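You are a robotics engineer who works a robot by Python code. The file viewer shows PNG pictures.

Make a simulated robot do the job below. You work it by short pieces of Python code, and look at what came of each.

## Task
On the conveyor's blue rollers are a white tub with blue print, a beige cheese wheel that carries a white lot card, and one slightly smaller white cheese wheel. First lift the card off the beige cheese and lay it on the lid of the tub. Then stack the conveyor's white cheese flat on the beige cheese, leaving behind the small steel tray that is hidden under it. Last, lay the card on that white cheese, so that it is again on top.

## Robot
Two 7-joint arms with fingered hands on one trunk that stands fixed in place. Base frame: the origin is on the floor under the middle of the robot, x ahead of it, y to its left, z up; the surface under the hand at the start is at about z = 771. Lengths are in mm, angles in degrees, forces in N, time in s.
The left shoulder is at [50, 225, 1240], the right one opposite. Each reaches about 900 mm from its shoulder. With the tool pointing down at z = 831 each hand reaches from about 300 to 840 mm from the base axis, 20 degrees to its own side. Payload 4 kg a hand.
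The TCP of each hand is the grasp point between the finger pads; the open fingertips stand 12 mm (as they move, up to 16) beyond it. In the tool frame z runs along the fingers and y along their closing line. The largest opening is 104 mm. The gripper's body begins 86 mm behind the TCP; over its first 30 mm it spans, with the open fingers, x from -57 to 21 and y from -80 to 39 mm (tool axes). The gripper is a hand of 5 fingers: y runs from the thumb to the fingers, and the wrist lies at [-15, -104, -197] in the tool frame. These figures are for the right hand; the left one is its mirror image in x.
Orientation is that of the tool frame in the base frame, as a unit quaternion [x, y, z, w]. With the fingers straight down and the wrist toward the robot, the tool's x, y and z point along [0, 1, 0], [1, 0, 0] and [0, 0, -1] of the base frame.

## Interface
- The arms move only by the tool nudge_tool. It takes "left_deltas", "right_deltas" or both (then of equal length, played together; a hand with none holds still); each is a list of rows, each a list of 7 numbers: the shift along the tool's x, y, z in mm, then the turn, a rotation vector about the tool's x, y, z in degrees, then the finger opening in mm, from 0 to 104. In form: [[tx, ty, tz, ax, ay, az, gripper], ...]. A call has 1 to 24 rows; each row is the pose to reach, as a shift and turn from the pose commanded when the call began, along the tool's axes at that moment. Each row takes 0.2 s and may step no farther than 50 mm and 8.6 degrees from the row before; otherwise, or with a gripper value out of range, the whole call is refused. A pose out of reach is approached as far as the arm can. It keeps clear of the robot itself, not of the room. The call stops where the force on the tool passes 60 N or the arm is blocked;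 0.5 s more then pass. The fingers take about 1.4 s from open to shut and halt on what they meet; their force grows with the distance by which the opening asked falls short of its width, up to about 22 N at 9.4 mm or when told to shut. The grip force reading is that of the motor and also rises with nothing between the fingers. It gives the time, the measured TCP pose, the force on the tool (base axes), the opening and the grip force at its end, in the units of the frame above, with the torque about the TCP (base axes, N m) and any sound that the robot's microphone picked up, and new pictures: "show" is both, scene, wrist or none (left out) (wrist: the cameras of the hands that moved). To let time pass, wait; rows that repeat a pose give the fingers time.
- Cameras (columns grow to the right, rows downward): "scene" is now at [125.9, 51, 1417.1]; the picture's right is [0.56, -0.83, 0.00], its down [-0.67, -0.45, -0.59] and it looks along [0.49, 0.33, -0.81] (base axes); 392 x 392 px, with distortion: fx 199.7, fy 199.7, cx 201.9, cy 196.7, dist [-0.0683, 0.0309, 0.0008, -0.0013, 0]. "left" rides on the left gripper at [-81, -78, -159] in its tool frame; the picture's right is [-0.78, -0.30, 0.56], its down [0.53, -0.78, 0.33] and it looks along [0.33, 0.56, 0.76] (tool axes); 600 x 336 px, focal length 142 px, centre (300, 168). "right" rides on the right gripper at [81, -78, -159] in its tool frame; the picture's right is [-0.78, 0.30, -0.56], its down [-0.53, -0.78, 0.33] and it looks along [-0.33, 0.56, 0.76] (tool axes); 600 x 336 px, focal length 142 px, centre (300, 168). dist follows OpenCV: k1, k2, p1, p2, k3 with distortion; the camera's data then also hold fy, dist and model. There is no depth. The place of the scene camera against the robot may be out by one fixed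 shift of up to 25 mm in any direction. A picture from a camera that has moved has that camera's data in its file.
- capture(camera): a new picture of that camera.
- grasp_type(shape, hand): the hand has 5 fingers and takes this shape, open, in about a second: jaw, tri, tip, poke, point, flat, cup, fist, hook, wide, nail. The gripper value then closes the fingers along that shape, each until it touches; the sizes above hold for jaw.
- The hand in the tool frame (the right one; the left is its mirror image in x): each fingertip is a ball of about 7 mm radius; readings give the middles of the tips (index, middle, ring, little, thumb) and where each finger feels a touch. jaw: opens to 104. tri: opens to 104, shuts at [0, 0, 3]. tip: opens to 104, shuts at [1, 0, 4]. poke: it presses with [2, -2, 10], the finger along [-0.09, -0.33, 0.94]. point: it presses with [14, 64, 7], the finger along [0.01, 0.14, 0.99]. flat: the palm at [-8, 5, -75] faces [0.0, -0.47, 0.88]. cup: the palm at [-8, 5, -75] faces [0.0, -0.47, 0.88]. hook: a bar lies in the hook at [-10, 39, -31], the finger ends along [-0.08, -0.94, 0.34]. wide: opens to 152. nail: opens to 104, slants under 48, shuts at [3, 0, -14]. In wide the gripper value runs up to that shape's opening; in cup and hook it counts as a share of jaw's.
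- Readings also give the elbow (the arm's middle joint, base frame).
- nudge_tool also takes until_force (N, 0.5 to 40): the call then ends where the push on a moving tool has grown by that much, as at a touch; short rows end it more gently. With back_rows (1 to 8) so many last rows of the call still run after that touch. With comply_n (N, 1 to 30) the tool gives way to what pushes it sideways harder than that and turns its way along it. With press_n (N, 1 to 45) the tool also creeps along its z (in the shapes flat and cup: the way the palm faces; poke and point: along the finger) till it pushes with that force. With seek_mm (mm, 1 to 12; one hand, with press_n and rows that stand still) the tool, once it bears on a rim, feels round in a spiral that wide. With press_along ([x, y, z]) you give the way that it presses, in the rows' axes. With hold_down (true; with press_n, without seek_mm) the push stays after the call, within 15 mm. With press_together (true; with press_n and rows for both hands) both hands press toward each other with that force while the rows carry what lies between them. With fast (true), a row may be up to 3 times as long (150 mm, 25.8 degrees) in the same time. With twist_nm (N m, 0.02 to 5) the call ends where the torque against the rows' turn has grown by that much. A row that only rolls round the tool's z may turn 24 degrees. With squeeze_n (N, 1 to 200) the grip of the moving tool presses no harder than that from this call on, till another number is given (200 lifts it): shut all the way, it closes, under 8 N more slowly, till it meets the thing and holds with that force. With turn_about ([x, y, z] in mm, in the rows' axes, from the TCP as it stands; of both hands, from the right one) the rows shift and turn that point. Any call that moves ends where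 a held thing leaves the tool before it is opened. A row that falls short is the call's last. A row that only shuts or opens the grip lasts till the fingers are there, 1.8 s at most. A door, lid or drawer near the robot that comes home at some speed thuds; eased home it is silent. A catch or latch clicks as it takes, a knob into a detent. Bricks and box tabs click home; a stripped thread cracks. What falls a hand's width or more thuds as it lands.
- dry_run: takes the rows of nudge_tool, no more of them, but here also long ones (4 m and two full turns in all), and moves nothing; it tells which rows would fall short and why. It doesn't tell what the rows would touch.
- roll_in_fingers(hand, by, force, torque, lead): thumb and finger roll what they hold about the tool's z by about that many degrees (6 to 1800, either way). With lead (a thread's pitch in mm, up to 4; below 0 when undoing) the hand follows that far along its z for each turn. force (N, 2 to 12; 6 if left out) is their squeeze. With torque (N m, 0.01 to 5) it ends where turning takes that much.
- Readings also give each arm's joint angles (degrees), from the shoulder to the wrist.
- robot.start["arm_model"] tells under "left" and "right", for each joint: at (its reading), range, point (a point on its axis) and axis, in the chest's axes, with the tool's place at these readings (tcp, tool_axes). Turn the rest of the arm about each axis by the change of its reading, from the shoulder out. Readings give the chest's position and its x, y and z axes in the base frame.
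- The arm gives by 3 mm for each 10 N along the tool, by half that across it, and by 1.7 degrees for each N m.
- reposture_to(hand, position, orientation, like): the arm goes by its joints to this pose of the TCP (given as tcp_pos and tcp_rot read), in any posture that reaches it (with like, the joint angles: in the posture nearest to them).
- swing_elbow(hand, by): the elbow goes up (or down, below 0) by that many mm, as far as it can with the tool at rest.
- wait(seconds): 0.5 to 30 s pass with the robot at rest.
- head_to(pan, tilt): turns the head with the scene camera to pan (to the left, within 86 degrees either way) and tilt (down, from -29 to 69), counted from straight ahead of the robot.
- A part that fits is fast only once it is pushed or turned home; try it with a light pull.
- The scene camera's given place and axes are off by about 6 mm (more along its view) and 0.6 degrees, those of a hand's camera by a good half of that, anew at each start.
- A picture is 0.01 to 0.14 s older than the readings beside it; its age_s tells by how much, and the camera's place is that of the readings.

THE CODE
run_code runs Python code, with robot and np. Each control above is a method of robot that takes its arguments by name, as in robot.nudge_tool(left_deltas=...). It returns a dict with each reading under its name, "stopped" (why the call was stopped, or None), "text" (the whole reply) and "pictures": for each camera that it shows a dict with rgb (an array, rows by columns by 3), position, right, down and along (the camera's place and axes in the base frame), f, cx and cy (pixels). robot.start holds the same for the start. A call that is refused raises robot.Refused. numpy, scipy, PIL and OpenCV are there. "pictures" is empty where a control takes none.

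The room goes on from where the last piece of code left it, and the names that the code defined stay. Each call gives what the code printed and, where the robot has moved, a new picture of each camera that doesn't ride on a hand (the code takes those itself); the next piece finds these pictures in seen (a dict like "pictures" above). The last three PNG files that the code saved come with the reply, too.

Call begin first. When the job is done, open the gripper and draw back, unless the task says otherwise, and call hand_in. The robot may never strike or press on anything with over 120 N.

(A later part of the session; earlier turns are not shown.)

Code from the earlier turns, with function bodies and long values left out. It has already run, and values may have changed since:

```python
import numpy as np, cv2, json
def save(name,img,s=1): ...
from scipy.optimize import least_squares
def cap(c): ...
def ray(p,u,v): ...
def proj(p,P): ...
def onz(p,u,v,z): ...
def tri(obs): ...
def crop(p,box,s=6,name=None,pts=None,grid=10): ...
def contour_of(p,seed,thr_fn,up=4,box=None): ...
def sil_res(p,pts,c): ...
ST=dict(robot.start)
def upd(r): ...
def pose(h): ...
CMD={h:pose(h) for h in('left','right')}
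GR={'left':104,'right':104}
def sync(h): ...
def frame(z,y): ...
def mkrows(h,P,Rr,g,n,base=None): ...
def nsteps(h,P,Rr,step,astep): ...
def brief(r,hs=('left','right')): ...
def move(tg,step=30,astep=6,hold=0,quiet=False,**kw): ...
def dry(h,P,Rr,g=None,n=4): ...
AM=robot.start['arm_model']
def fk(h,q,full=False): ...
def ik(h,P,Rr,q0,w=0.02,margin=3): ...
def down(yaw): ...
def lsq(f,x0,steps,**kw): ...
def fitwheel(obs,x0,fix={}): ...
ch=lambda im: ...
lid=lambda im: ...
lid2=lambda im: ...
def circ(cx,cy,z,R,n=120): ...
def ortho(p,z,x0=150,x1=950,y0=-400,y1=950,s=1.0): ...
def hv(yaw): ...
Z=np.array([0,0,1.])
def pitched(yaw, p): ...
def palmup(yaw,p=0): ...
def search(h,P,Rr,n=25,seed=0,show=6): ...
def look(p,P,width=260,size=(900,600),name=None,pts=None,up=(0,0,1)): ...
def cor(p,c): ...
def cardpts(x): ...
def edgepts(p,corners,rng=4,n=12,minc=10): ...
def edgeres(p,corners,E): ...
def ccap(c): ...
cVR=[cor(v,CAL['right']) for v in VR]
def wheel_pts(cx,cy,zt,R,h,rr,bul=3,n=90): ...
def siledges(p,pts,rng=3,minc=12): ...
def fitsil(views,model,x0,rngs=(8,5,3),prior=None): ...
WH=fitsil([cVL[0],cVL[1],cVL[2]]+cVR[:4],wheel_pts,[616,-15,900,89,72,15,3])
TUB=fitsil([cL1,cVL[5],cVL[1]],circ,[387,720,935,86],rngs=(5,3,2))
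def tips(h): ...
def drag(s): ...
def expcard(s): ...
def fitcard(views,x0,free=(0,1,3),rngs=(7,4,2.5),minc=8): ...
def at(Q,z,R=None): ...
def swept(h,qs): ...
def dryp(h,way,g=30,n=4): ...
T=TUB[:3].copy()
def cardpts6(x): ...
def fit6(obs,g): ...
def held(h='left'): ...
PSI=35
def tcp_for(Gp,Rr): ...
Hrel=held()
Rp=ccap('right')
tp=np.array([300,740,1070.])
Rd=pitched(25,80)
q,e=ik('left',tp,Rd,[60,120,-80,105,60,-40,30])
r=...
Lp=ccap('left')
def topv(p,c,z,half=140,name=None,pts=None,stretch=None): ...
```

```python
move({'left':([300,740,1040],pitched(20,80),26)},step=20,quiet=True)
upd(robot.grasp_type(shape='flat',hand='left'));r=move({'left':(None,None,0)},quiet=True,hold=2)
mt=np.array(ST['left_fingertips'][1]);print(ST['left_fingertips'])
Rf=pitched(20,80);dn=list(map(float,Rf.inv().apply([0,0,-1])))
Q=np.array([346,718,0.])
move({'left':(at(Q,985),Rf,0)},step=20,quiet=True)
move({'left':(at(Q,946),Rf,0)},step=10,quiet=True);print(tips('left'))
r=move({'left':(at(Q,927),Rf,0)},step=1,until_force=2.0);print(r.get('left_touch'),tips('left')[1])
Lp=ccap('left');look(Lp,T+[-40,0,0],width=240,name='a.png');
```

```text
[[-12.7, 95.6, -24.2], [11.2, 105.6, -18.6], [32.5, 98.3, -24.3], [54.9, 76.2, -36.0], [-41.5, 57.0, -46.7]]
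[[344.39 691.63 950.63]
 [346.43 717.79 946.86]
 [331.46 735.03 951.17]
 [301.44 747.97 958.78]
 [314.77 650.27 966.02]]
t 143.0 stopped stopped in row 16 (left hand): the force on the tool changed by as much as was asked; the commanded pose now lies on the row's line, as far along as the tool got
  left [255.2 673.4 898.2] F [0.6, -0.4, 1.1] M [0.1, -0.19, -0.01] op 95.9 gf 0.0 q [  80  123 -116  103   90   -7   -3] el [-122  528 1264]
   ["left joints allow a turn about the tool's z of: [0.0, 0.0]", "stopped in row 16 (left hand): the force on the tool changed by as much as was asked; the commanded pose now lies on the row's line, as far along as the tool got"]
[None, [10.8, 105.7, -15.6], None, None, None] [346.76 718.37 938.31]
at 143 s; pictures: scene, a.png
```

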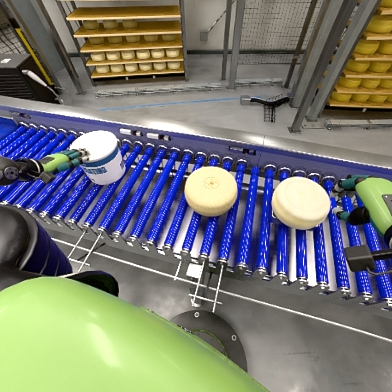

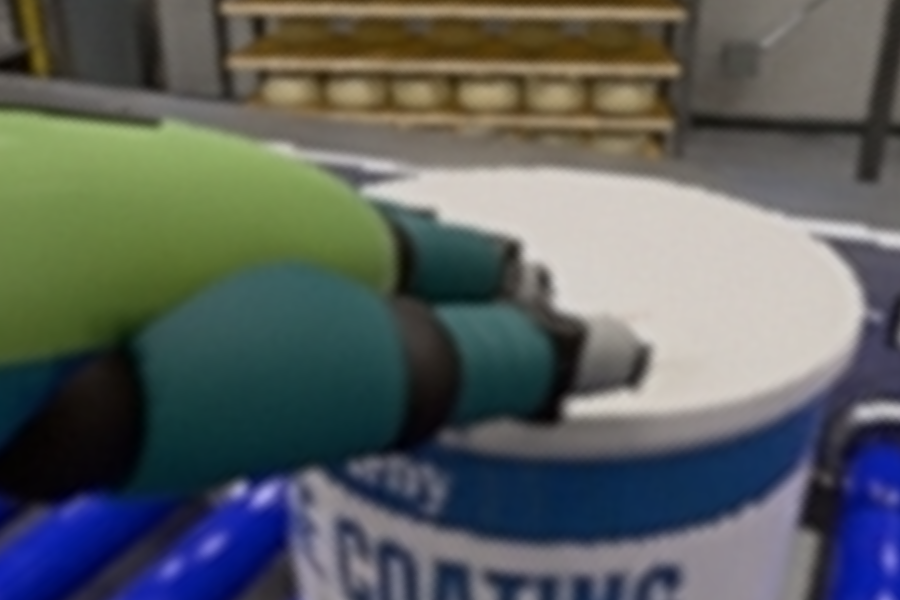

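```python
r=move({'left':(None,Rf,0)},hold=2,press_n=3,press_along=dn);print(r.get('left_touch'),tips('left')[1])
r=move({'left':(CMD['left'][0]+[13,4,0],Rf,0)},step=2,press_n=3,press_along=dn);print(r.get('left_touch'),tips('left')[1])
r=move({'left':(CMD['left'][0]+[13,4,0],Rf,0)},step=2,press_n=3,press_along=dn);print(r.get('left_touch'),tips('left')[1])
move({'left':(CMD['left'][0]+[0,0,12],Rf,0)},step=2,quiet=True);sync('left')
move({'left':(CMD['left'][0]+[0,0,70],Rf,0)},step=15,quiet=True)
move({'left':([370,790,1000],down(35),0)},step=20)
Lp=ccap('left');topv(Lp,T,933,name='a.png',pts=np.r_[circ(*TUB,n=40)]);topv(Lp,T,933,name='b.png',stretch=(150,245))
```

```text
t 143.8 stopped None
  left [255.5 674.2 897.5] F [-0.9, -0.1, 3.7] M [0.18, -0.28, 0.02] op 95.9 gf 0.2 q [  80  123 -116  103   92   -8   -4] el [-125  528 1262]
   ["left joints allow a turn about the tool's z of: [0.0, 0.0]"]
[None, [10.5, 106.6, -15.3], None, None, None] [346.25 718.53 936.14]
t 145.8 stopped None
  left [266.9 677.8 899.2] F [-0.9, -0.7, 3.7] M [0.13, -0.33, 0.03] op 95.9 gf 0.0 q [  78  121 -115  102   87   -8    2] el [-113  535 1267]
   ["left joints allow a turn about the tool's z of: [0.0, 0.0]"]
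[None, [10.1, 104.8, -14.7], None, None, None] [358.07 721.35 936.21]
t 147.7 stopped None
  left [283.1 681.2 898. ] F [-0.2, 0.0, -0.3] M [-0.02, 0.02, 0.0] op 95.9 gf 0.1 q [  78  119 -114  100   87   -9    3] el [ -99  539 1260]
   ["left joints allow a turn about the tool's z of: [0.0, 0.0]"]
None [376.41 726.37 941.52]
t 152.7 stopped None
  left [371.3 789.9 998.5] F [0.5, -0.3, 0.3] M [-0.02, -0.01, 0.01] op 95.9 gf 0.1 q [ 72 102 -85  74  91 -42  10] el [  -4  572 1258]
   ["left joints allow a turn about the tool's z of: [60.0, -130.0]"]
at 153 s; pictures: scene, a.png, b.png
```

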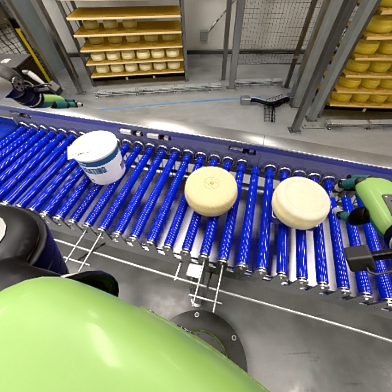

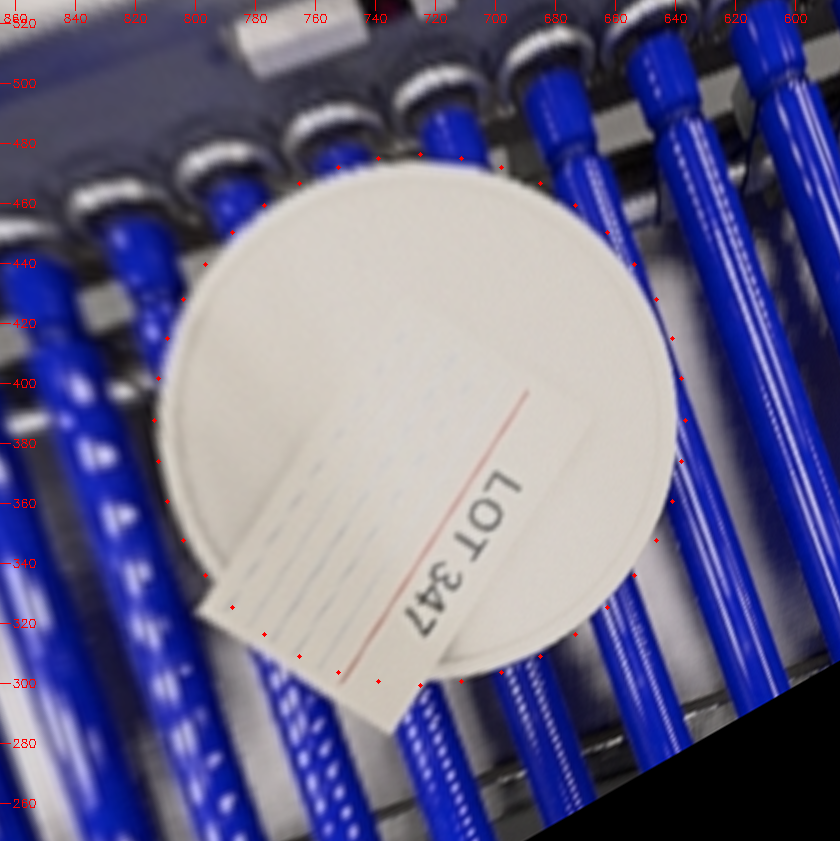

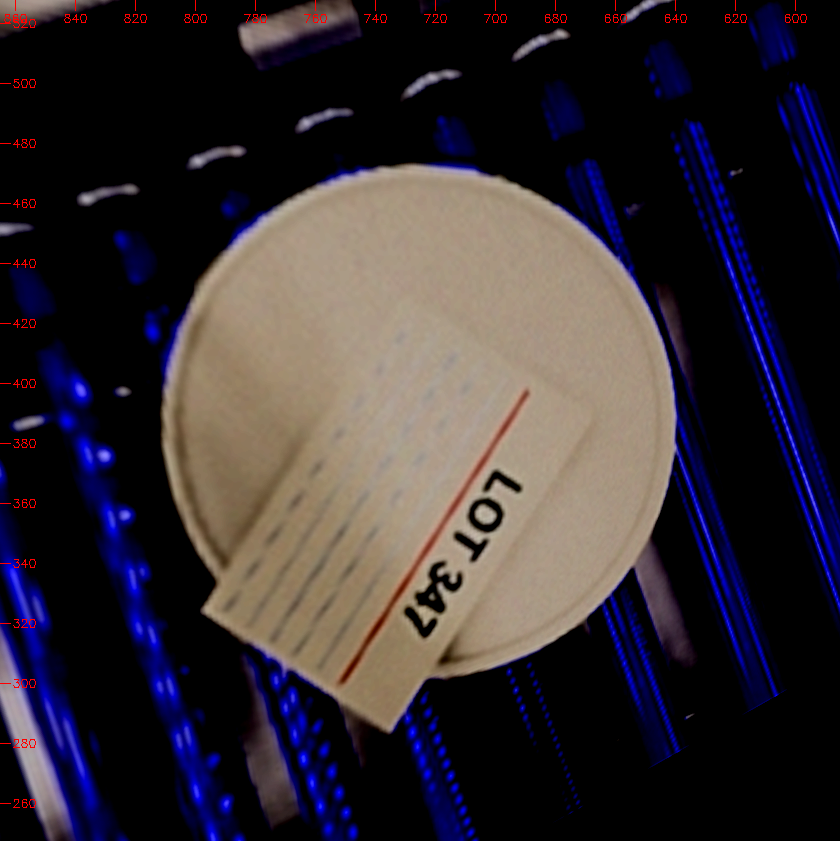

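```python
NN=np.array([0,-.47,.88]);NN/=np.linalg.norm(NN);UU=np.array([0,NN[2],-NN[1]])
PALM={'left':np.array([8,5,-75.]),'right':np.array([-8,5,-75.])}
def sideR(h,phi,p,toe=0):
    s=1 if h=='left' else -1
    f=hv(phi-s*toe);n=-s*hv(phi-s*toe+90);u=f*np.cos(np.radians(p))-Z*np.sin(np.radians(p))
    return frame(UU[2]*u+NN[2]*n,UU[1]*u+NN[1]*n)
def sideP(h,c,phi,p,rad,du=0,toe=0):
    s=1 if h=='left' else -1;Rr=sideR(h,phi,p,toe)
    return np.array(c)+s*rad*hv(phi+90)+du*hv(phi)-Rr.apply(PALM[h]),Rr
Wc=np.array([619.2,-17.5,868.]);Bc=np.array([519.4,276.1,918.])
for phi in(5,19):
  for h in('left','right'):
    for nm,c in(('pick',Wc),('place',Bc)):
        print(phi,h,nm);search(h,*sideP(h,c,phi,10,92),n=10,show=3)
move({'left':([420,420,1080],pitched(-10,70),0)},step=25,quiet=True)
move({'left':([520,180,1010],pitched(-5,60),0),'right':([540,-200,1000],pitched(30,55),20)},step=25)
Lp=ccap('left');Rp=ccap('right');Lw1,Rw1=Lp,Rp
look(Lp,Wc-[0,0,25],name='a.png',pts=wheel_pts(*WH,n=16));look(Rp,Wc-[0,0,25],name='b.png',pts=wheel_pts(*WH,n=16));
```

```text
5 left pick
   m25 [ 12   2 -21  80   6 -10  94] el [143 229 902]
   m15 [  10   -8   -9   80 -140   14 -132] el [129 176 902]
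   m8 [  11   -2  -16   80 -156   11 -109] el [136 206 901]
5 left place
   m44 [   9   66  -43  100  -94  -18 -112] el [  89  539 1088]
   m44 [   4   63  -35  100  -98  -14 -111] el [  76  531 1070]
   m38 [ -6  52 -16 100   7   3 134] el [  45  496 1017]
5 right pick
   m40 [  21   18  -35   77 -124    5 -115] el [ 186 -323  932]
   m34 [  22   19  -37   77 -130    4 -108] el [ 188 -327  935]
   m31 [ 24  22 -43  77 -14  -3 141] el [ 199 -343  946]
5 right place
   m8 [ 28  -6 -63  76 -46 -34 164] el [ 218 -173  937]
   m7 [ 14 -16 -42  76 136  21 -44] el [ 143 -115  920]
   m3 [ 11 -20 -36  76 -39 -17 125] el [125 -95 923]
19 left pick
   m12 [  6 -11 -12  82 -45 -12 130] el [106 153 902]
   m6 [  37   22  -75   82  -46  -52 -166] el [252 339 978]
   m5 [  35   22  -72   82  -47  -51 -167] el [246 337 972]
19 left place
   m36 [ -12   17   11  108 -128   20 -118] el [ -1 333 910]
   m33 [  25   70  -68  108  -59  -41 -139] el [ 114  547 1116]
   m26 [   6   65  -44  108  -59  -33 -146] el [  81  536 1080]
19 right pick
   m34 [  50   30  -83   67 -130  -17  -74] el [ 289 -385 1040]
   m34 [ 40  28 -64  67   4  13 138] el [ 260 -372 1002]
   m18 [  46   30  -75   67 -146  -15  -64] el [ 277 -381 1024]
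19 right place
   m18 [ 36  -1 -68  72 146  20 -17] el [ 263 -202  963]
   m10 [ 36  -1 -68  72 -33 -20 162] el [ 261 -201  961]
   m6 [  16  -17  -33   72 -155   17 -116] el [ 157 -110  927]
t 159.1 stopped None
  left [ 522.4  179.5 1010. ] F [0.5, 0.2, 0.4] M [0.0, 0.0, 0.0] op 95.9 gf 0.2 q [ 76  60 -98 133   2 -68  92] el [ 231  520 1189]
  right [ 538.1 -199.6  999. ] F [-0.3, -1.0, 0.0] M [0.03, -0.03, 0.02] op 20.0 gf 0.0 q [ 58  72 -80 122   0 -21  76] el [ 158 -550 1175]
   ["left joints allow a turn about the tool's z of: [70.0, -90.0]", "right joints allow a turn about the tool's z of: [140.0, -290.0]"]
at 159 s; pictures: scene, a.png, b.png
```

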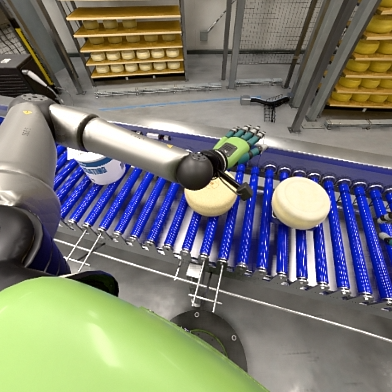

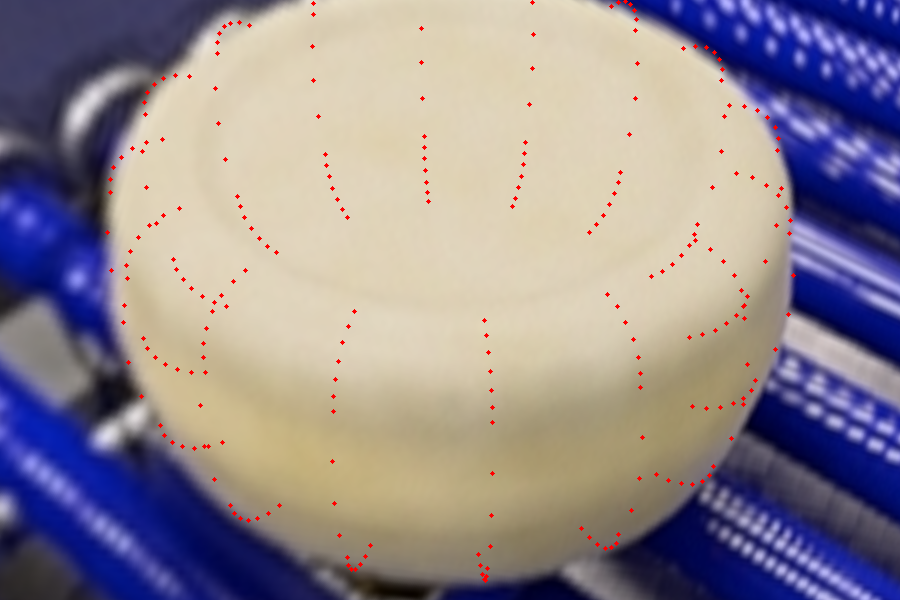

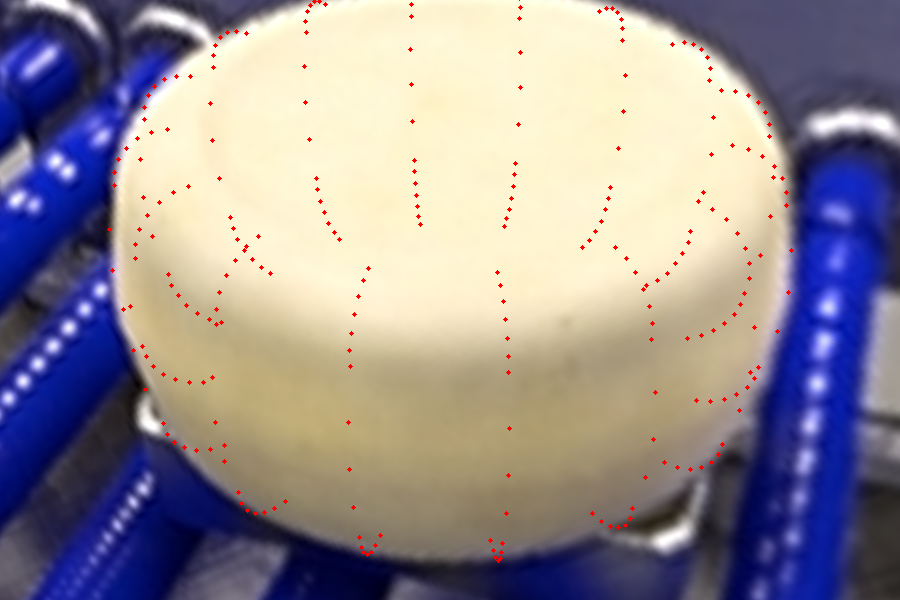

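```python
Va=look(Rw1,Wc-[0,0,25]);Vb=look(cVR[2],WH[:3]-[0,0,45])
print('tray corners',tri([(Va,145,412),(Vb,152,497)]),tri([(Va,690,530),(Vb,738,515)]))
def ike(h,P,Rr,q0,ez):
    rg=np.array(AM[h]['range']);q0=np.clip(np.array(q0,float),rg[:,0]+1,rg[:,1]-1)
    def f(q):
        p,r,pts=fk(h,q,True);return np.r_[p-P,300*(r.inv()*Rr).as_rotvec(),.2*(pts[3][2]-ez)]
    s=least_squares(f,q0,bounds=(rg[:,0],rg[:,1]),max_nfev=80);return s.x,np.linalg.norm(s.fun),fk(h,s.x,True)[2][3]
for phi,p in((19,12),(8,12)):
  for h in('left','right'):
    for nm,c in(('pick',Wc),('place',Bc)):
        for ez in(950,1030,1110):
            q,e,el=ike(h,*sideP(h,c,phi,p,92),[40,30,-70,85,120,35,20],ez);print(phi,h,nm,np.round(q).astype(int),round(e,1),el.round())
```

```text
tray corners (array([550.59,  40.87, 817.29]), [0.2394290388906118, 0.23942903889074812]) (array([ 607.23, -106.04,  814.09]), [0.10197197987705929, 0.1019719798769978])
19 left pick [ 29  19 -62  83 133  46   4] 0.0 [220. 324. 950.]
19 left pick [ 51  24 -95  83 144  60  25] 0.0 [ 302.  347. 1030.]
19 left pick [  69   17 -124   83  157   70   44] 0.0 [ 363.  314. 1110.]
19 left place [-13  40  -7 108 164  13 -31] 5.0 [  9. 450. 974.]
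19 left place [ -8  55 -22 108 133  22  13] 0.0 [  40.  506. 1030.]
19 left place [ 19  69 -61 108 124  38  38] 0.0 [ 105.  546. 1110.]
19 right pick [ 28  18 -35  67 108 -22  14] 0.0 [ 220. -324.  950.]
19 right pick [ 47  30 -77  67  36  13 117] 0.0 [ 280. -384. 1030.]
19 right pick [  67   28 -116   67   87   30   92] 0.0 [ 338. -375. 1110.]
19 right place [ 32  -3 -61  73 159  19 -36] 0.0 [ 243. -191.  950.]
19 right place [ 53   2 -93  73 144  31  13] 0.0 [ 330. -219. 1030.]
19 right place [  70   -2 -117   73  147   41   38] 0.0 [ 374. -195. 1110.]
8 left pick [ 28  21 -56  82 134  28   0] 0.0 [213. 334. 950.]
8 left pick [ 49  27 -90  82 137  44  26] 0.0 [ 292.  366. 1030.]
8 left pick [  69   22 -121   82  146   56   46] 0.0 [ 354.  340. 1110.]
8 left place [-10  34   2 103  78 -18  50] 0.0 [ 18. 420. 950.]
8 left place [ -6  54 -19 103 113   5  31] 0.0 [  46.  506. 1030.]
8 left place [ 17  69 -56 103 103  24  56] 0.0 [ 102.  547. 1110.]
8 right pick [ 29  25 -50  76 164   2 -30] 2.8 [ 217. -360.  963.]
8 right pick [ 46  32 -81  76 107  18  48] 0.0 [ 273. -395. 1030.]
8 right pick [  67   30 -116   76  117   36   65] 0.0 [ 335. -382. 1110.]
8 right place [ 32  -3 -68  76 141  34 -15] 0.0 [ 243. -188.  950.]
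8 right place [ 53   0 -96  76 148  48  13] 0.0 [ 329. -205. 1030.]
8 right place [  70   -5 -118   76  157   56   33] 0.0 [ 371. -177. 1110.]
at 159 s; pictures: none, as the robot has not moved
```

```python
PHI,PP=12,12
pre={}
for h in('left','right'):
    P,Rr=sideP(h,Wc+[0,0,170],PHI,PP,140)
    q,e,el=ike(h,P,Rr,[60,30,-100,85,130,45,40],1170);pre[h]=(P,Rr,q);print(h,P,q,e,el)
    swept(h,np.linspace(ST[h+'_joint angles'],q,7))
```

```text
left [ 635.55   59.06 1039.4 ] [  76.54   40.13 -104.29  109.09  163.89   58.06   19.45] 8.544731729893329e-10 [ 320.55  436.14 1170.  ]
[ 76  60 -98 133   2 -68  92] tcp [ 522.  180. 1011.] el [ 233.  520. 1191.] wr [ 335.  211. 1129.]
[ 76  57 -99 129  29 -47  80] tcp [459.  99. 950.] el [ 250.  508. 1187.] wr [ 353.  201. 1118.]
[  76   54 -100  125   56  -26   68] tcp [404.  22. 963.] el [ 266.  495. 1183.] wr [ 370.  191. 1106.]
[  76   50 -101  121   83   -5   56] tcp [ 402.  -32. 1026.] el [ 280.  482. 1179.] wr [ 386.  180. 1095.]
[  76   47 -102  117  110   16   44] tcp [ 465.  -47. 1084.] el [ 295.  467. 1176.] wr [ 401.  168. 1084.]
[  76   43 -103  113  137   37   32] tcp [ 561.  -13. 1093.] el [ 308.  452. 1173.] wr [ 416.  156. 1074.]
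[  77   40 -104  109  164   58   19] tcp [ 636.   59. 1039.] el [ 321.  436. 1170.] wr [ 429.  143. 1063.]
right [ 665.28  -80.79 1039.4 ] [ 74.63  46.77 -97.88  93.63 137.74  13.84  38.18] 1.2452506134312763e-13 [ 293.71 -466.13 1170.  ]
[ 58  72 -80 122   0 -21  76] tcp [ 538. -200. 1000.] el [ 158. -552. 1176.] wr [ 374. -312. 1102.]
[ 61  68 -83 118  23 -16  70] tcp [ 532. -164.  980.] el [ 181. -541. 1168.] wr [ 398. -304. 1091.]
[ 63  64 -86 113  46 -10  63] tcp [ 533. -128.  981.] el [ 205. -530. 1164.] wr [ 421. -294. 1082.]
[ 66  59 -89 108  69  -4  57] tcp [547. -99. 997.] el [ 228. -516. 1162.] wr [ 445. -282. 1074.]
[ 69  55 -92 103  92   2  51] tcp [ 577.  -81. 1018.] el [ 251. -501. 1162.] wr [ 467. -269. 1068.]
[ 72  51 -95  98 115   8  45] tcp [ 618.  -75. 1034.] el [ 273. -484. 1165.] wr [ 489. -255. 1064.]
[ 75  47 -98  94 138  14  38] tcp [ 665.  -81. 1039.] el [ 294. -466. 1170.] wr [ 511. -241. 1063.]
at 159 s; pictures: none, as the robot has not moved
```

```python
move({'left':([520,330,1130],pitched(-5,60),0),'right':([560,-260,1070],pitched(15,55),20)},step=25,quiet=True)
for h,c,rad,ez in(('left',[570,200,1070],92,1180),('right',Wc+[-10,0,150],200,1160)):
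    P,Rr=sideP(h,c,PHI,PP,rad)
    q,e,el=ike(h,P,Rr,[60,30,-100,85,130,45,40],ez);pre[h]=(P,Rr,q);print(h,P,q,e,el)
    swept(h,np.linspace(ST[h+'_joint angles'],q,7))
```

```text
left [ 596.33  229.61 1071.4 ] [ 63.56  70.16 -86.03 118.84 161.4   36.43  13.7 ] 3.837564216130466e-13 [ 173.08  547.8  1180.  ]
[ 91  88 -89 132  36 -45  63] tcp [ 521.  331. 1130.] el [  81.  574. 1241.] wr [ 334.  361. 1248.]
[ 86  85 -89 129  57 -31  55] tcp [ 499.  251. 1099.] el [  99.  572. 1237.] wr [ 349.  355. 1228.]
[ 82  82 -88 127  78 -18  46] tcp [ 483.  189. 1105.] el [ 117.  569. 1231.] wr [ 362.  349. 1205.]
[ 77  79 -88 125  99  -4  38] tcp [ 489.  157. 1130.] el [ 133.  565. 1222.] wr [ 373.  341. 1180.]
[ 73  76 -87 123 120   9  30] tcp [ 520.  157. 1146.] el [ 148.  560. 1210.] wr [ 381.  333. 1153.]
[ 68  73 -87 121 141  23  22] tcp [ 564.  186. 1131.] el [ 162.  555. 1196.] wr [ 387.  323. 1125.]
[ 64  70 -86 119 161  36  14] tcp [ 596.  230. 1071.] el [ 173.  548. 1180.] wr [ 390.  313. 1095.]
right [ 667.75 -139.48 1019.4 ] [ 70.26  51.74 -94.67  89.87  98.19   9.7   75.05] 3.359167957890826e-13 [ 267.54 -487.19 1160.  ]
[ 66  77 -76 126  14 -36  73] tcp [ 558. -259. 1070.] el [ 141. -561. 1204.] wr [ 370. -325. 1171.]
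[ 66  73 -79 120  28 -28  73] tcp [ 561. -224. 1034.] el [ 163. -553. 1194.] wr [ 398. -325. 1150.]
[ 67  69 -82 114  42 -21  74] tcp [ 565. -191. 1015.] el [ 186. -543. 1185.] wr [ 425. -322. 1129.]
[ 68  64 -86 108  56 -13  74] tcp [ 577. -162. 1009.] el [ 207. -532. 1178.] wr [ 449. -318. 1106.]
[ 69  60 -89 102  70  -5  74] tcp [ 598. -143. 1011.] el [ 228. -518. 1171.] wr [ 472. -313. 1084.]
[ 69  56 -92  96  84   2  75] tcp [ 629. -135. 1016.] el [ 248. -503. 1165.] wr [ 494. -307. 1063.]
[ 70  52 -95  90  98  10  75] tcp [ 668. -139. 1019.] el [ 268. -487. 1160.] wr [ 514. -300. 1043.]
at 161 s; pictures: scene
```

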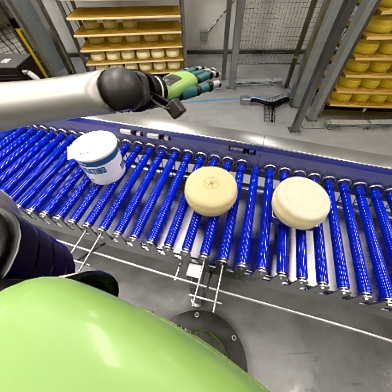

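```python
P,Rr=sideP('left',[570,170,1030],PHI,PP,92);q,e,el=ike('left',P,Rr,[60,60,-90,110,140,45,30],1170);pre['left']=(P,Rr,q);print(q,el)
for h in('left','right'):
    P,Rr,q=pre[h]
    r=upd(robot.reposture_to(hand=h,position=list(map(float,P)),orientation=list(map(float,Rr.as_quat())),like=list(map(float,q))));brief(r,[h]);sync(h)
def palmco(h,pts):
    d=np.array(pts)-PALM[h];s=1 if h=='left' else -1
    return np.stack([d@UU,d@NN,s*d[:,0]],1)
for h in('left','right'):
    r=upd(robot.grasp_type(shape='cup',hand=h));GR[h]=104
for g in(104,80,60,40):
    r=move({'left':(None,None,g),'right':(None,None,g)},quiet=True,hold=2)
    print(g,r['left_opening'],r['right_opening']);print(np.c_[palmco('left',r['left_fingertips']),palmco('right',r['right_fingertips'])])
    if g==80: Lp=ccap('left');Rp=ccap('right')
r=move({'left':(None,None,104),'right':(None,None,104)},quiet=True,hold=2)
save('a.png',Lp['rgb'],2);save('b.png',Rp['rgb'],2)
```

```text
[ 66.43  64.17 -95.86 116.51 153.09  42.48  21.53] [ 204.64  531.73 1170.  ]
t 164.3 stopped None
  left [ 597.6  198.2 1031.9] F [-0.2, -0.6, -0.2] M [0.0, -0.04, 0.02] op 95.9 gf 0.1 q [ 64  64 -93 117 154  42  20] el [ 202  533 1165]
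t 166.8 stopped None
  right [ 667.8 -139.4 1019.7] F [0.6, 0.1, -0.2] M [0.04, 0.01, 0.02] op 20.0 gf 0.1 q [ 73  52 -98  90 100  11  75] el [ 271 -489 1168]
104 59.1 59.5
[[105.37  -2.88 -26.7  103.63   0.66 -26.9 ]
 [116.79  -2.52   0.9  116.97  -4.09   1.2 ]
 [106.5   -2.24  30.1  105.76  -3.43  30.4 ]
 [ 80.21  -3.5   56.    79.8   -2.15  56.7 ]
 [ 50.29  18.38 -62.3   49.8   18.52 -62.6 ]]
80 52.3 47.4
[[101.87   6.7  -25.7  102.93   9.53 -26.2 ]
 [115.93   3.73   1.1  113.62   5.98   1.3 ]
 [103.74   8.08  29.5  104.82   5.01  29.2 ]
 [ 77.51   5.88  54.6   78.31   5.68  54.7 ]
 [ 51.49  18.3  -60.9   49.8   18.52 -62.6 ]]
60 37.4 38.0
[[ 90.44  32.42 -22.8   99.18  18.   -25.  ]
 [112.54  12.45   1.   111.3   14.81   0.8 ]
 [103.54  10.46  29.5  101.04  14.06  28.1 ]
 [ 75.09  15.79  53.    75.95  11.02  54.  ]
 [ 53.95  13.13 -52.6   50.28  19.63 -61.5 ]]
40 27.3 26.3
[[ 94.26  26.41 -24.3   95.09  29.25 -23.7 ]
 [107.69  25.24   1.2  107.22  22.66   0.5 ]
 [ 98.61  22.04  28.1   98.17  22.28  27.7 ]
 [ 72.98  18.62  52.4   73.69  18.46  52.5 ]
 [ 50.95  18.13 -59.9   50.25  18.51 -61.2 ]]
at 179 s; pictures: scene, a.png, b.png
```

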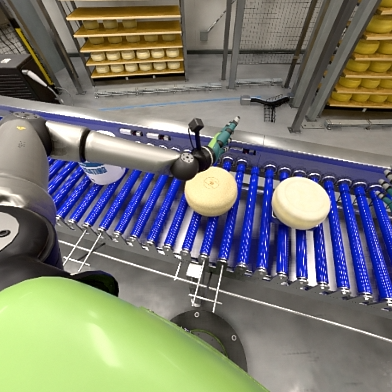

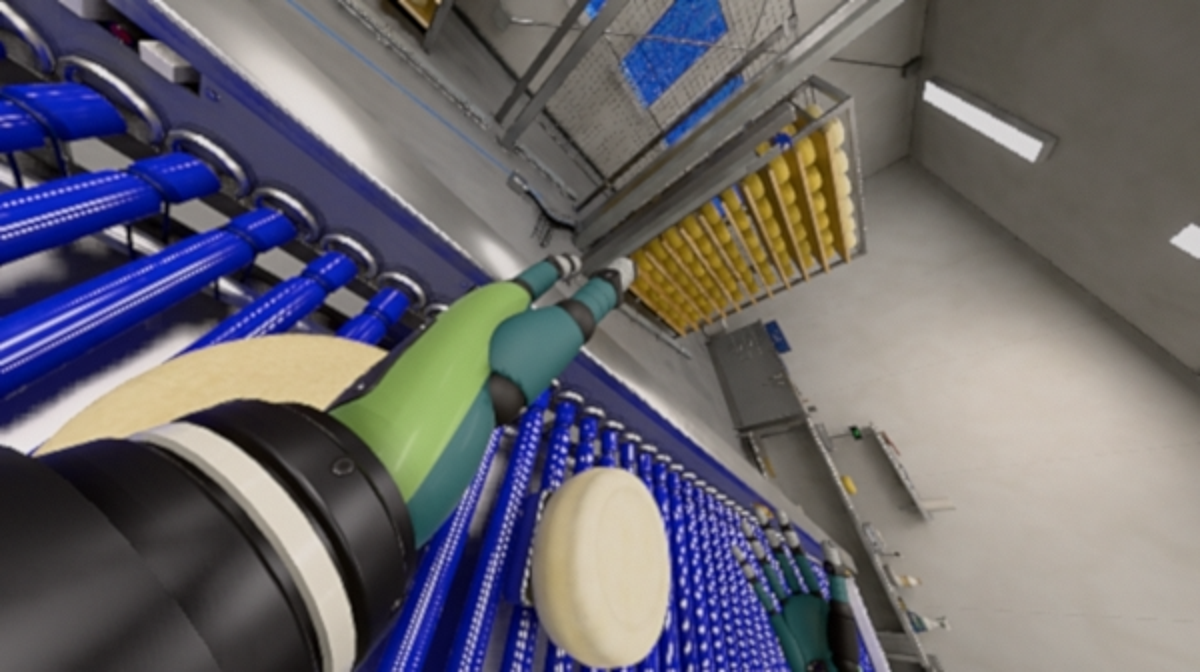

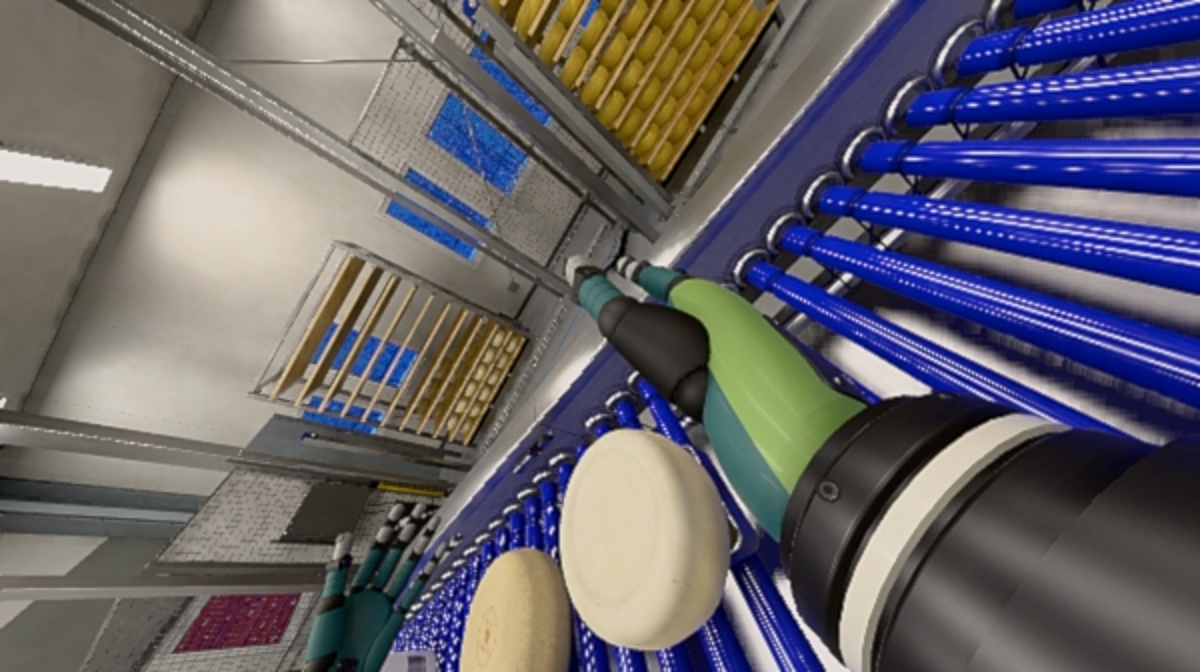

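```python
for h in('left','right'):
    r=upd(robot.grasp_type(shape='flat',hand=h));GR[h]=0
r=move({'left':(None,None,0),'right':(None,None,0)},quiet=True,hold=3)
print(np.c_[palmco('left',r['left_fingertips']),palmco('right',r['right_fingertips'])])
PHI,PP=17,5
def both(c,radL,radR=None,phi=None,p=None,du=0):
    phi=PHI if phi is None else phi;p=PP if p is None else p
    return {'left':(*sideP('left',c,phi,p,radL,du),0),'right':(*sideP('right',c,phi,p,radL if radR is None else radR,du),0)}
r=move(both([619,-17.5,985],130),step=20,astep=4)
Lp=ccap('left');Rp=ccap('right')
def palm(h): 
    p,rr=pose(h);return p+rr.apply(PALM[h])
look(Lp,palm('right'),width=260,name='a.png',pts=np.r_[[palm('right')],tips('right')])
Va=look(Lp,Wc-[0,0,25],name='b.png');Vb=look(Rp,Wc-[0,0,25],name='c.png')
```

```text
[[105.25  -0.55 -20.1  103.22   2.01 -20.2 ]
 [114.63   5.33   3.2  115.44   0.7    1.4 ]
 [106.33   1.25  25.1  106.25   1.53  25.7 ]
 [ 81.27   1.03  46.9   81.24   1.39  46.5 ]
 [ 59.05  -0.02 -49.4   58.19   1.34 -47.8 ]]
t 189.0 stopped None
  left [629.3  52.5 990.7] F [-0.7, 1.7, 0.0] M [-0.01, -0.01, -0.01] op 0.0 gf 0.0 q [ 58  36 -92 103 146  64  16] el [ 300  411 1080]
  right [666.6 -66.6 990.1] F [-0.7, -0.1, -0.5] M [0.0, -0.07, -0.01] op 95.8 gf 0.1 q [ 68  41 -99  83  87  21  82] el [ 304 -440 1133]
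   ["left joints allow a turn about the tool's z of: [360.0, -20.0]", "right joints allow a turn about the tool's z of: [140.0, -80.0]"]
at 189 s; pictures: scene, a.png, b.png, c.png
```

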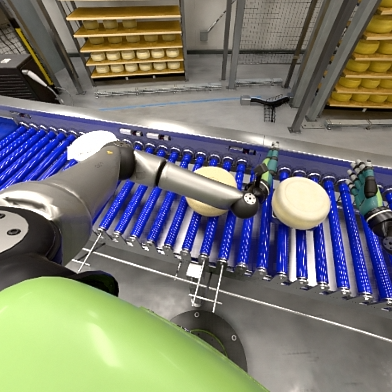

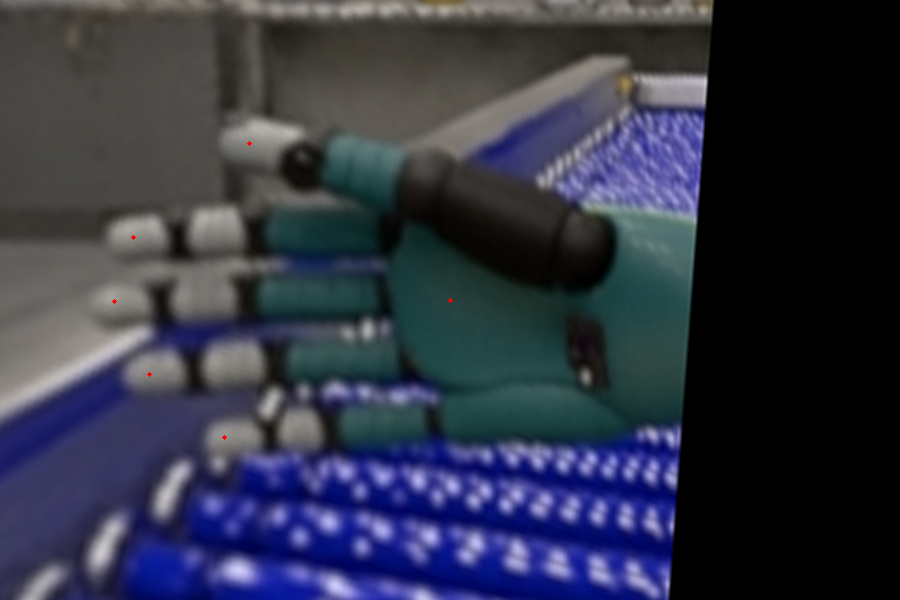

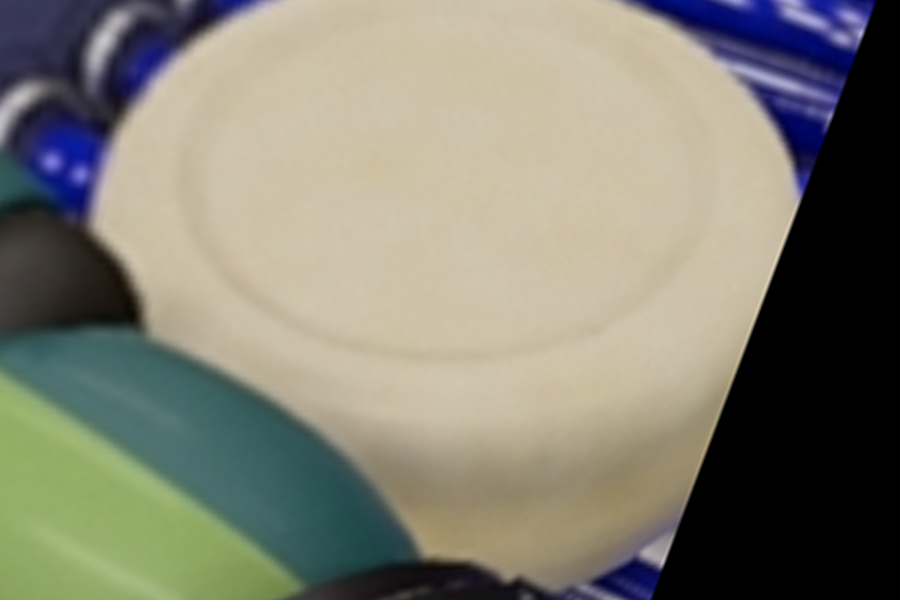

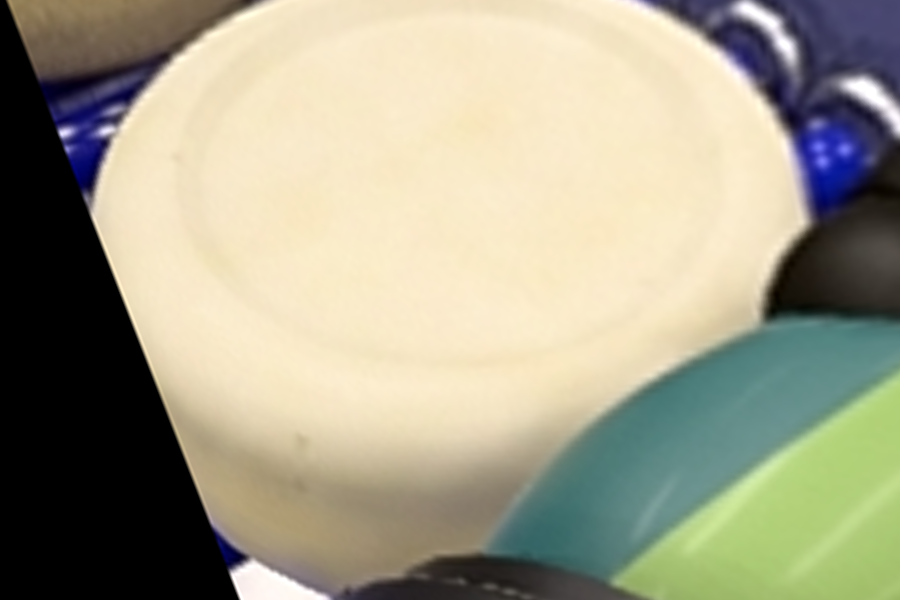

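```python
DU=-8
Wg=np.array([619.2,-17.5,873.])
move(both(Wg+[0,0,45],122,du=DU),step=15,until_force=8)
r=move(both(Wg,122,du=DU),step=5,until_force=5)
ax=hv(PHI+90)
for h,s in(('left',1),('right',-1)):
    move({h:(*sideP(h,Wg,PHI,PP,110,DU),0)},step=3,until_force=3,quiet=True)
    r=move({h:(*sideP(h,Wg,PHI,PP,86,DU),0)},step=1,until_force=3)
    print(h,'palm radius',s*(palm(h)-Wg)@ax,palm(h),r.get(h+'_touch'))
Lp=ccap('left');Rp=ccap('right');save('a.png',Lp['rgb'],2);save('b.png',Rp['rgb'],2)
S=cap('scene');crop(S,(230,130,380,270),6,'c.png');
```

```text
t 192.0 stopped None
  left [626.2  42.3 923. ] F [-0.3, 0.3, 0.2] M [0.01, -0.01, -0.02] op 0.0 gf 0.1 q [ 53  31 -95  94 139  63  23] el [ 295  388 1052]
  right [658.  -61.8 923. ] F [-0.5, -0.6, 0.7] M [0.01, 0.01, 0.03] op 95.8 gf 0.1 q [  63   37 -102   75   82   28   86] el [ 310 -418 1105]
   ["left joints allow a turn about the tool's z of: [360.0, -30.0]", "right joints allow a turn about the tool's z of: [30.0, -70.0]"]
t 194.2 stopped None
  left [624.8  42.8 879. ] F [0.0, 0.1, -0.5] M [-0.03, -0.01, 0.0] op 0.0 gf 0.2 q [ 50  28 -97  86 133  62  29] el [ 292  376 1032]
  right [657.4 -61.8 877.9] F [-0.5, 0.0, 0.1] M [-0.01, 0.02, 0.02] op 95.8 gf 0.1 q [  60   33 -104   67   77   33   91] el [ 311 -396 1083]
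   ["left joints allow a turn about the tool's z of: [360.0, -30.0]", "right joints allow a turn about the tool's z of: [50.0, -50.0]"]
t 200.6 stopped stopped in row 24 (left hand): the force on the tool changed by as much as was asked; the commanded pose now lies on the row's line, as far along as the tool got
  left [634.1  11.  876.8] F [-0.3, 1.2, 0.7] M [0.0, 0.01, -0.04] op 0.0 gf 0.0 q [ 49  24 -95  82 135  62  27] el [ 297  346 1024]
   ["left joints allow a turn about the tool's z of: [360.0, -30.0]", "stopped in row 24 (left hand): the force on the tool changed by as much as was asked; the commanded pose now lies on the row's line, as far along as the tool got"]
left palm radius 91.40789902360733 [583.93  67.3  871.57] [None, None, None, None, [-7.8, -11.9, -77.9]]
t 206.6 stopped stopped in row 21 (right hand): the force on the tool changed by as much as was asked; the commanded pose now lies on the row's line, as far along as the tool got
  right [649.6 -32.8 878.9] F [0.4, -0.3, 0.5] M [-0.03, 0.06, 0.03] op 95.8 gf 0.1 q [  58   31 -101   69   80   30   84] el [ 310 -392 1072]
   ["right joints allow a turn about the tool's z of: [30.0, -50.0]", "stopped in row 21 (right hand): the force on the tool changed by as much as was asked; the commanded pose now lies on the row's line, as far along as the tool got"]
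right palm radius 92.02020809596081 [ 639.45 -107.53  873.82] [None, None, None, None, [6.3, -15.2, -81.1]]
at 207 s; pictures: scene, a.png, b.png, c.png
```

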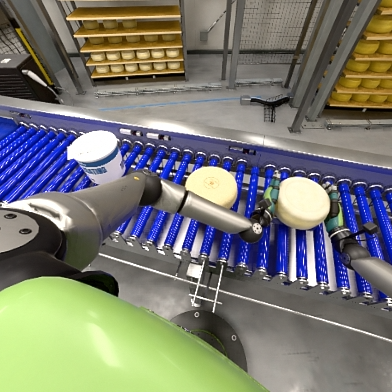

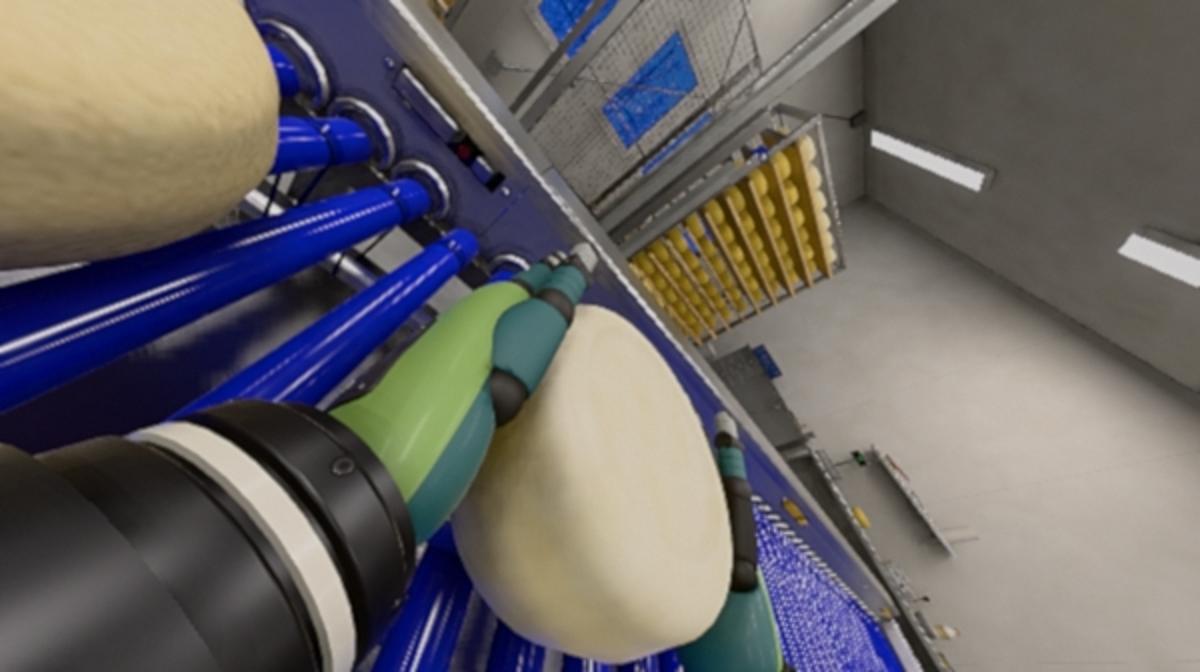

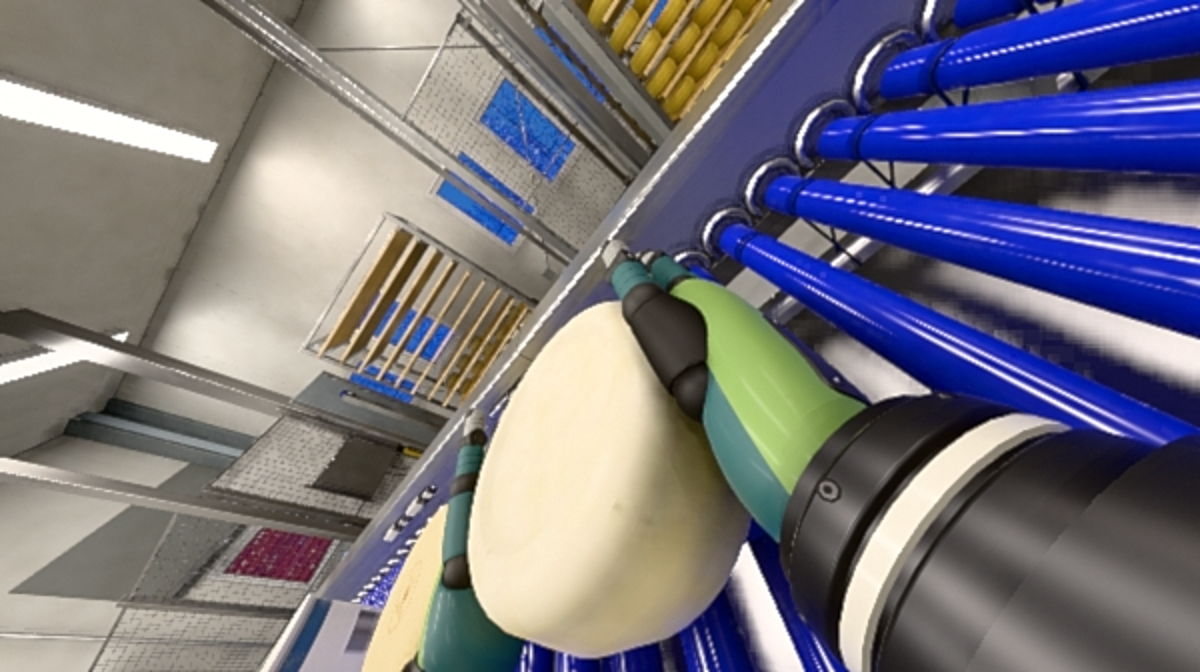

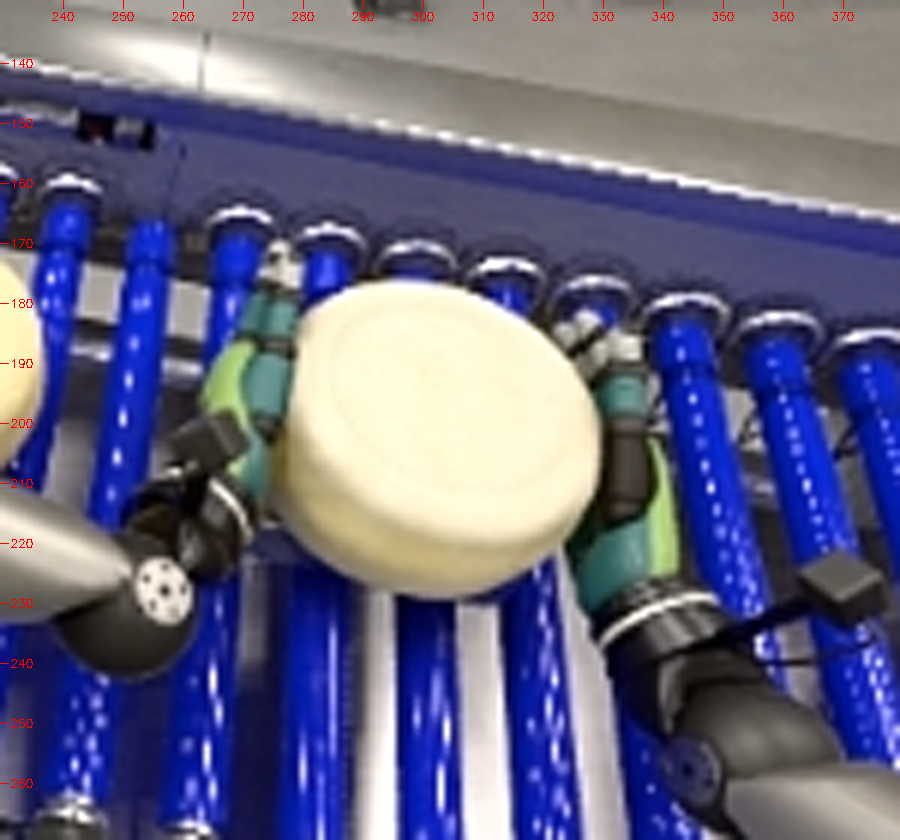

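```python
RC={h:pose(h)[1] for h in('left','right')}
def mid(): return (palm('left')+palm('right'))/2
def status(r):
    for h in('left','right'):
        F=np.array(r[h+'_wrist_force']);M=np.array(r[h+'_moment']);p,rr=pose(h)
        s=1 if h=='left' else -1
        Mp=M*1000+np.cross(p-palm(h),F);f=hv(PHI)
        Fn=F@ax
        print(' ',h,'palm',palm(h),'F(f,ax,z)',np.array([F@f,Fn,F[2]]),'CoP fwd,up',np.array([Mp[2]/Fn,-(Mp@f)/Fn]) if abs(Fn)>3 else None,'Max',round(Mp@ax),'rot',np.degrees((rr*RC[h].inv()).as_rotvec()),r.get(h+'_touch'),np.round(r[h+'_joint angles']).astype(int))
    d=palm('left')-palm('right');print('  t',r['t'],'stopped',r['stopped'],'mid',mid(),'gap',np.array([d@hv(PHI),d@ax,d[2]]))
def carry(d,n,F,hold=0,dl=(0,0,0),**kw):
    args={}
    for h,s in(('left',1),('right',-1)):
        v=RC[h].inv().apply(np.array(d,float)+s*np.array(dl,float))
        rows=[list(map(float,np.r_[v*(i+1)/n,0,0,0,0])) for i in range(n)];rows+=[rows[-1]]*hold
        args[h+'_deltas']=rows
    if F:
        c=mid()-DU*hv(PHI);ta=RC['right'].inv().apply(c-pose('right')[0])
        args.update(press_n=F,press_together=True,turn_about=list(map(float,ta)))
    r=upd(robot.nudge_tool(**args,**kw));status(r)
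    extra=[l for l in r['text'].split('\n') if not l.startswith(('left','right','t:','chest','head'))]
    if extra:print(extra)
    return r
r=carry([0,0,0],6,10)
```

```text
left palm [585.96  64.09 873.54] F(f,ax,z) [-1.85  9.35  4.5 ] CoP fwd,up [-16.68  16.08] Max 49 rot [ 0.1   0.04 -0.26] [None, None, None, None, [-6.3, -14.2, -81.3]] [ 49  23 -95  82 135  61  27]
  right palm [ 638.32 -105.98  873.14] F(f,ax,z) [  0.1  -10.28   1.5 ] CoP fwd,up [-5.09 19.04] Max 15 rot [0.08 0.05 0.29] [None, None, None, None, [9.9, -8.3, -77.2]] [  58   31 -101   70   80   30   84]
  t 208.3 stopped None mid [612.14 -20.94 873.34] gap [ -0.35 177.95   0.41]
at 208 s; pictures: scene
```

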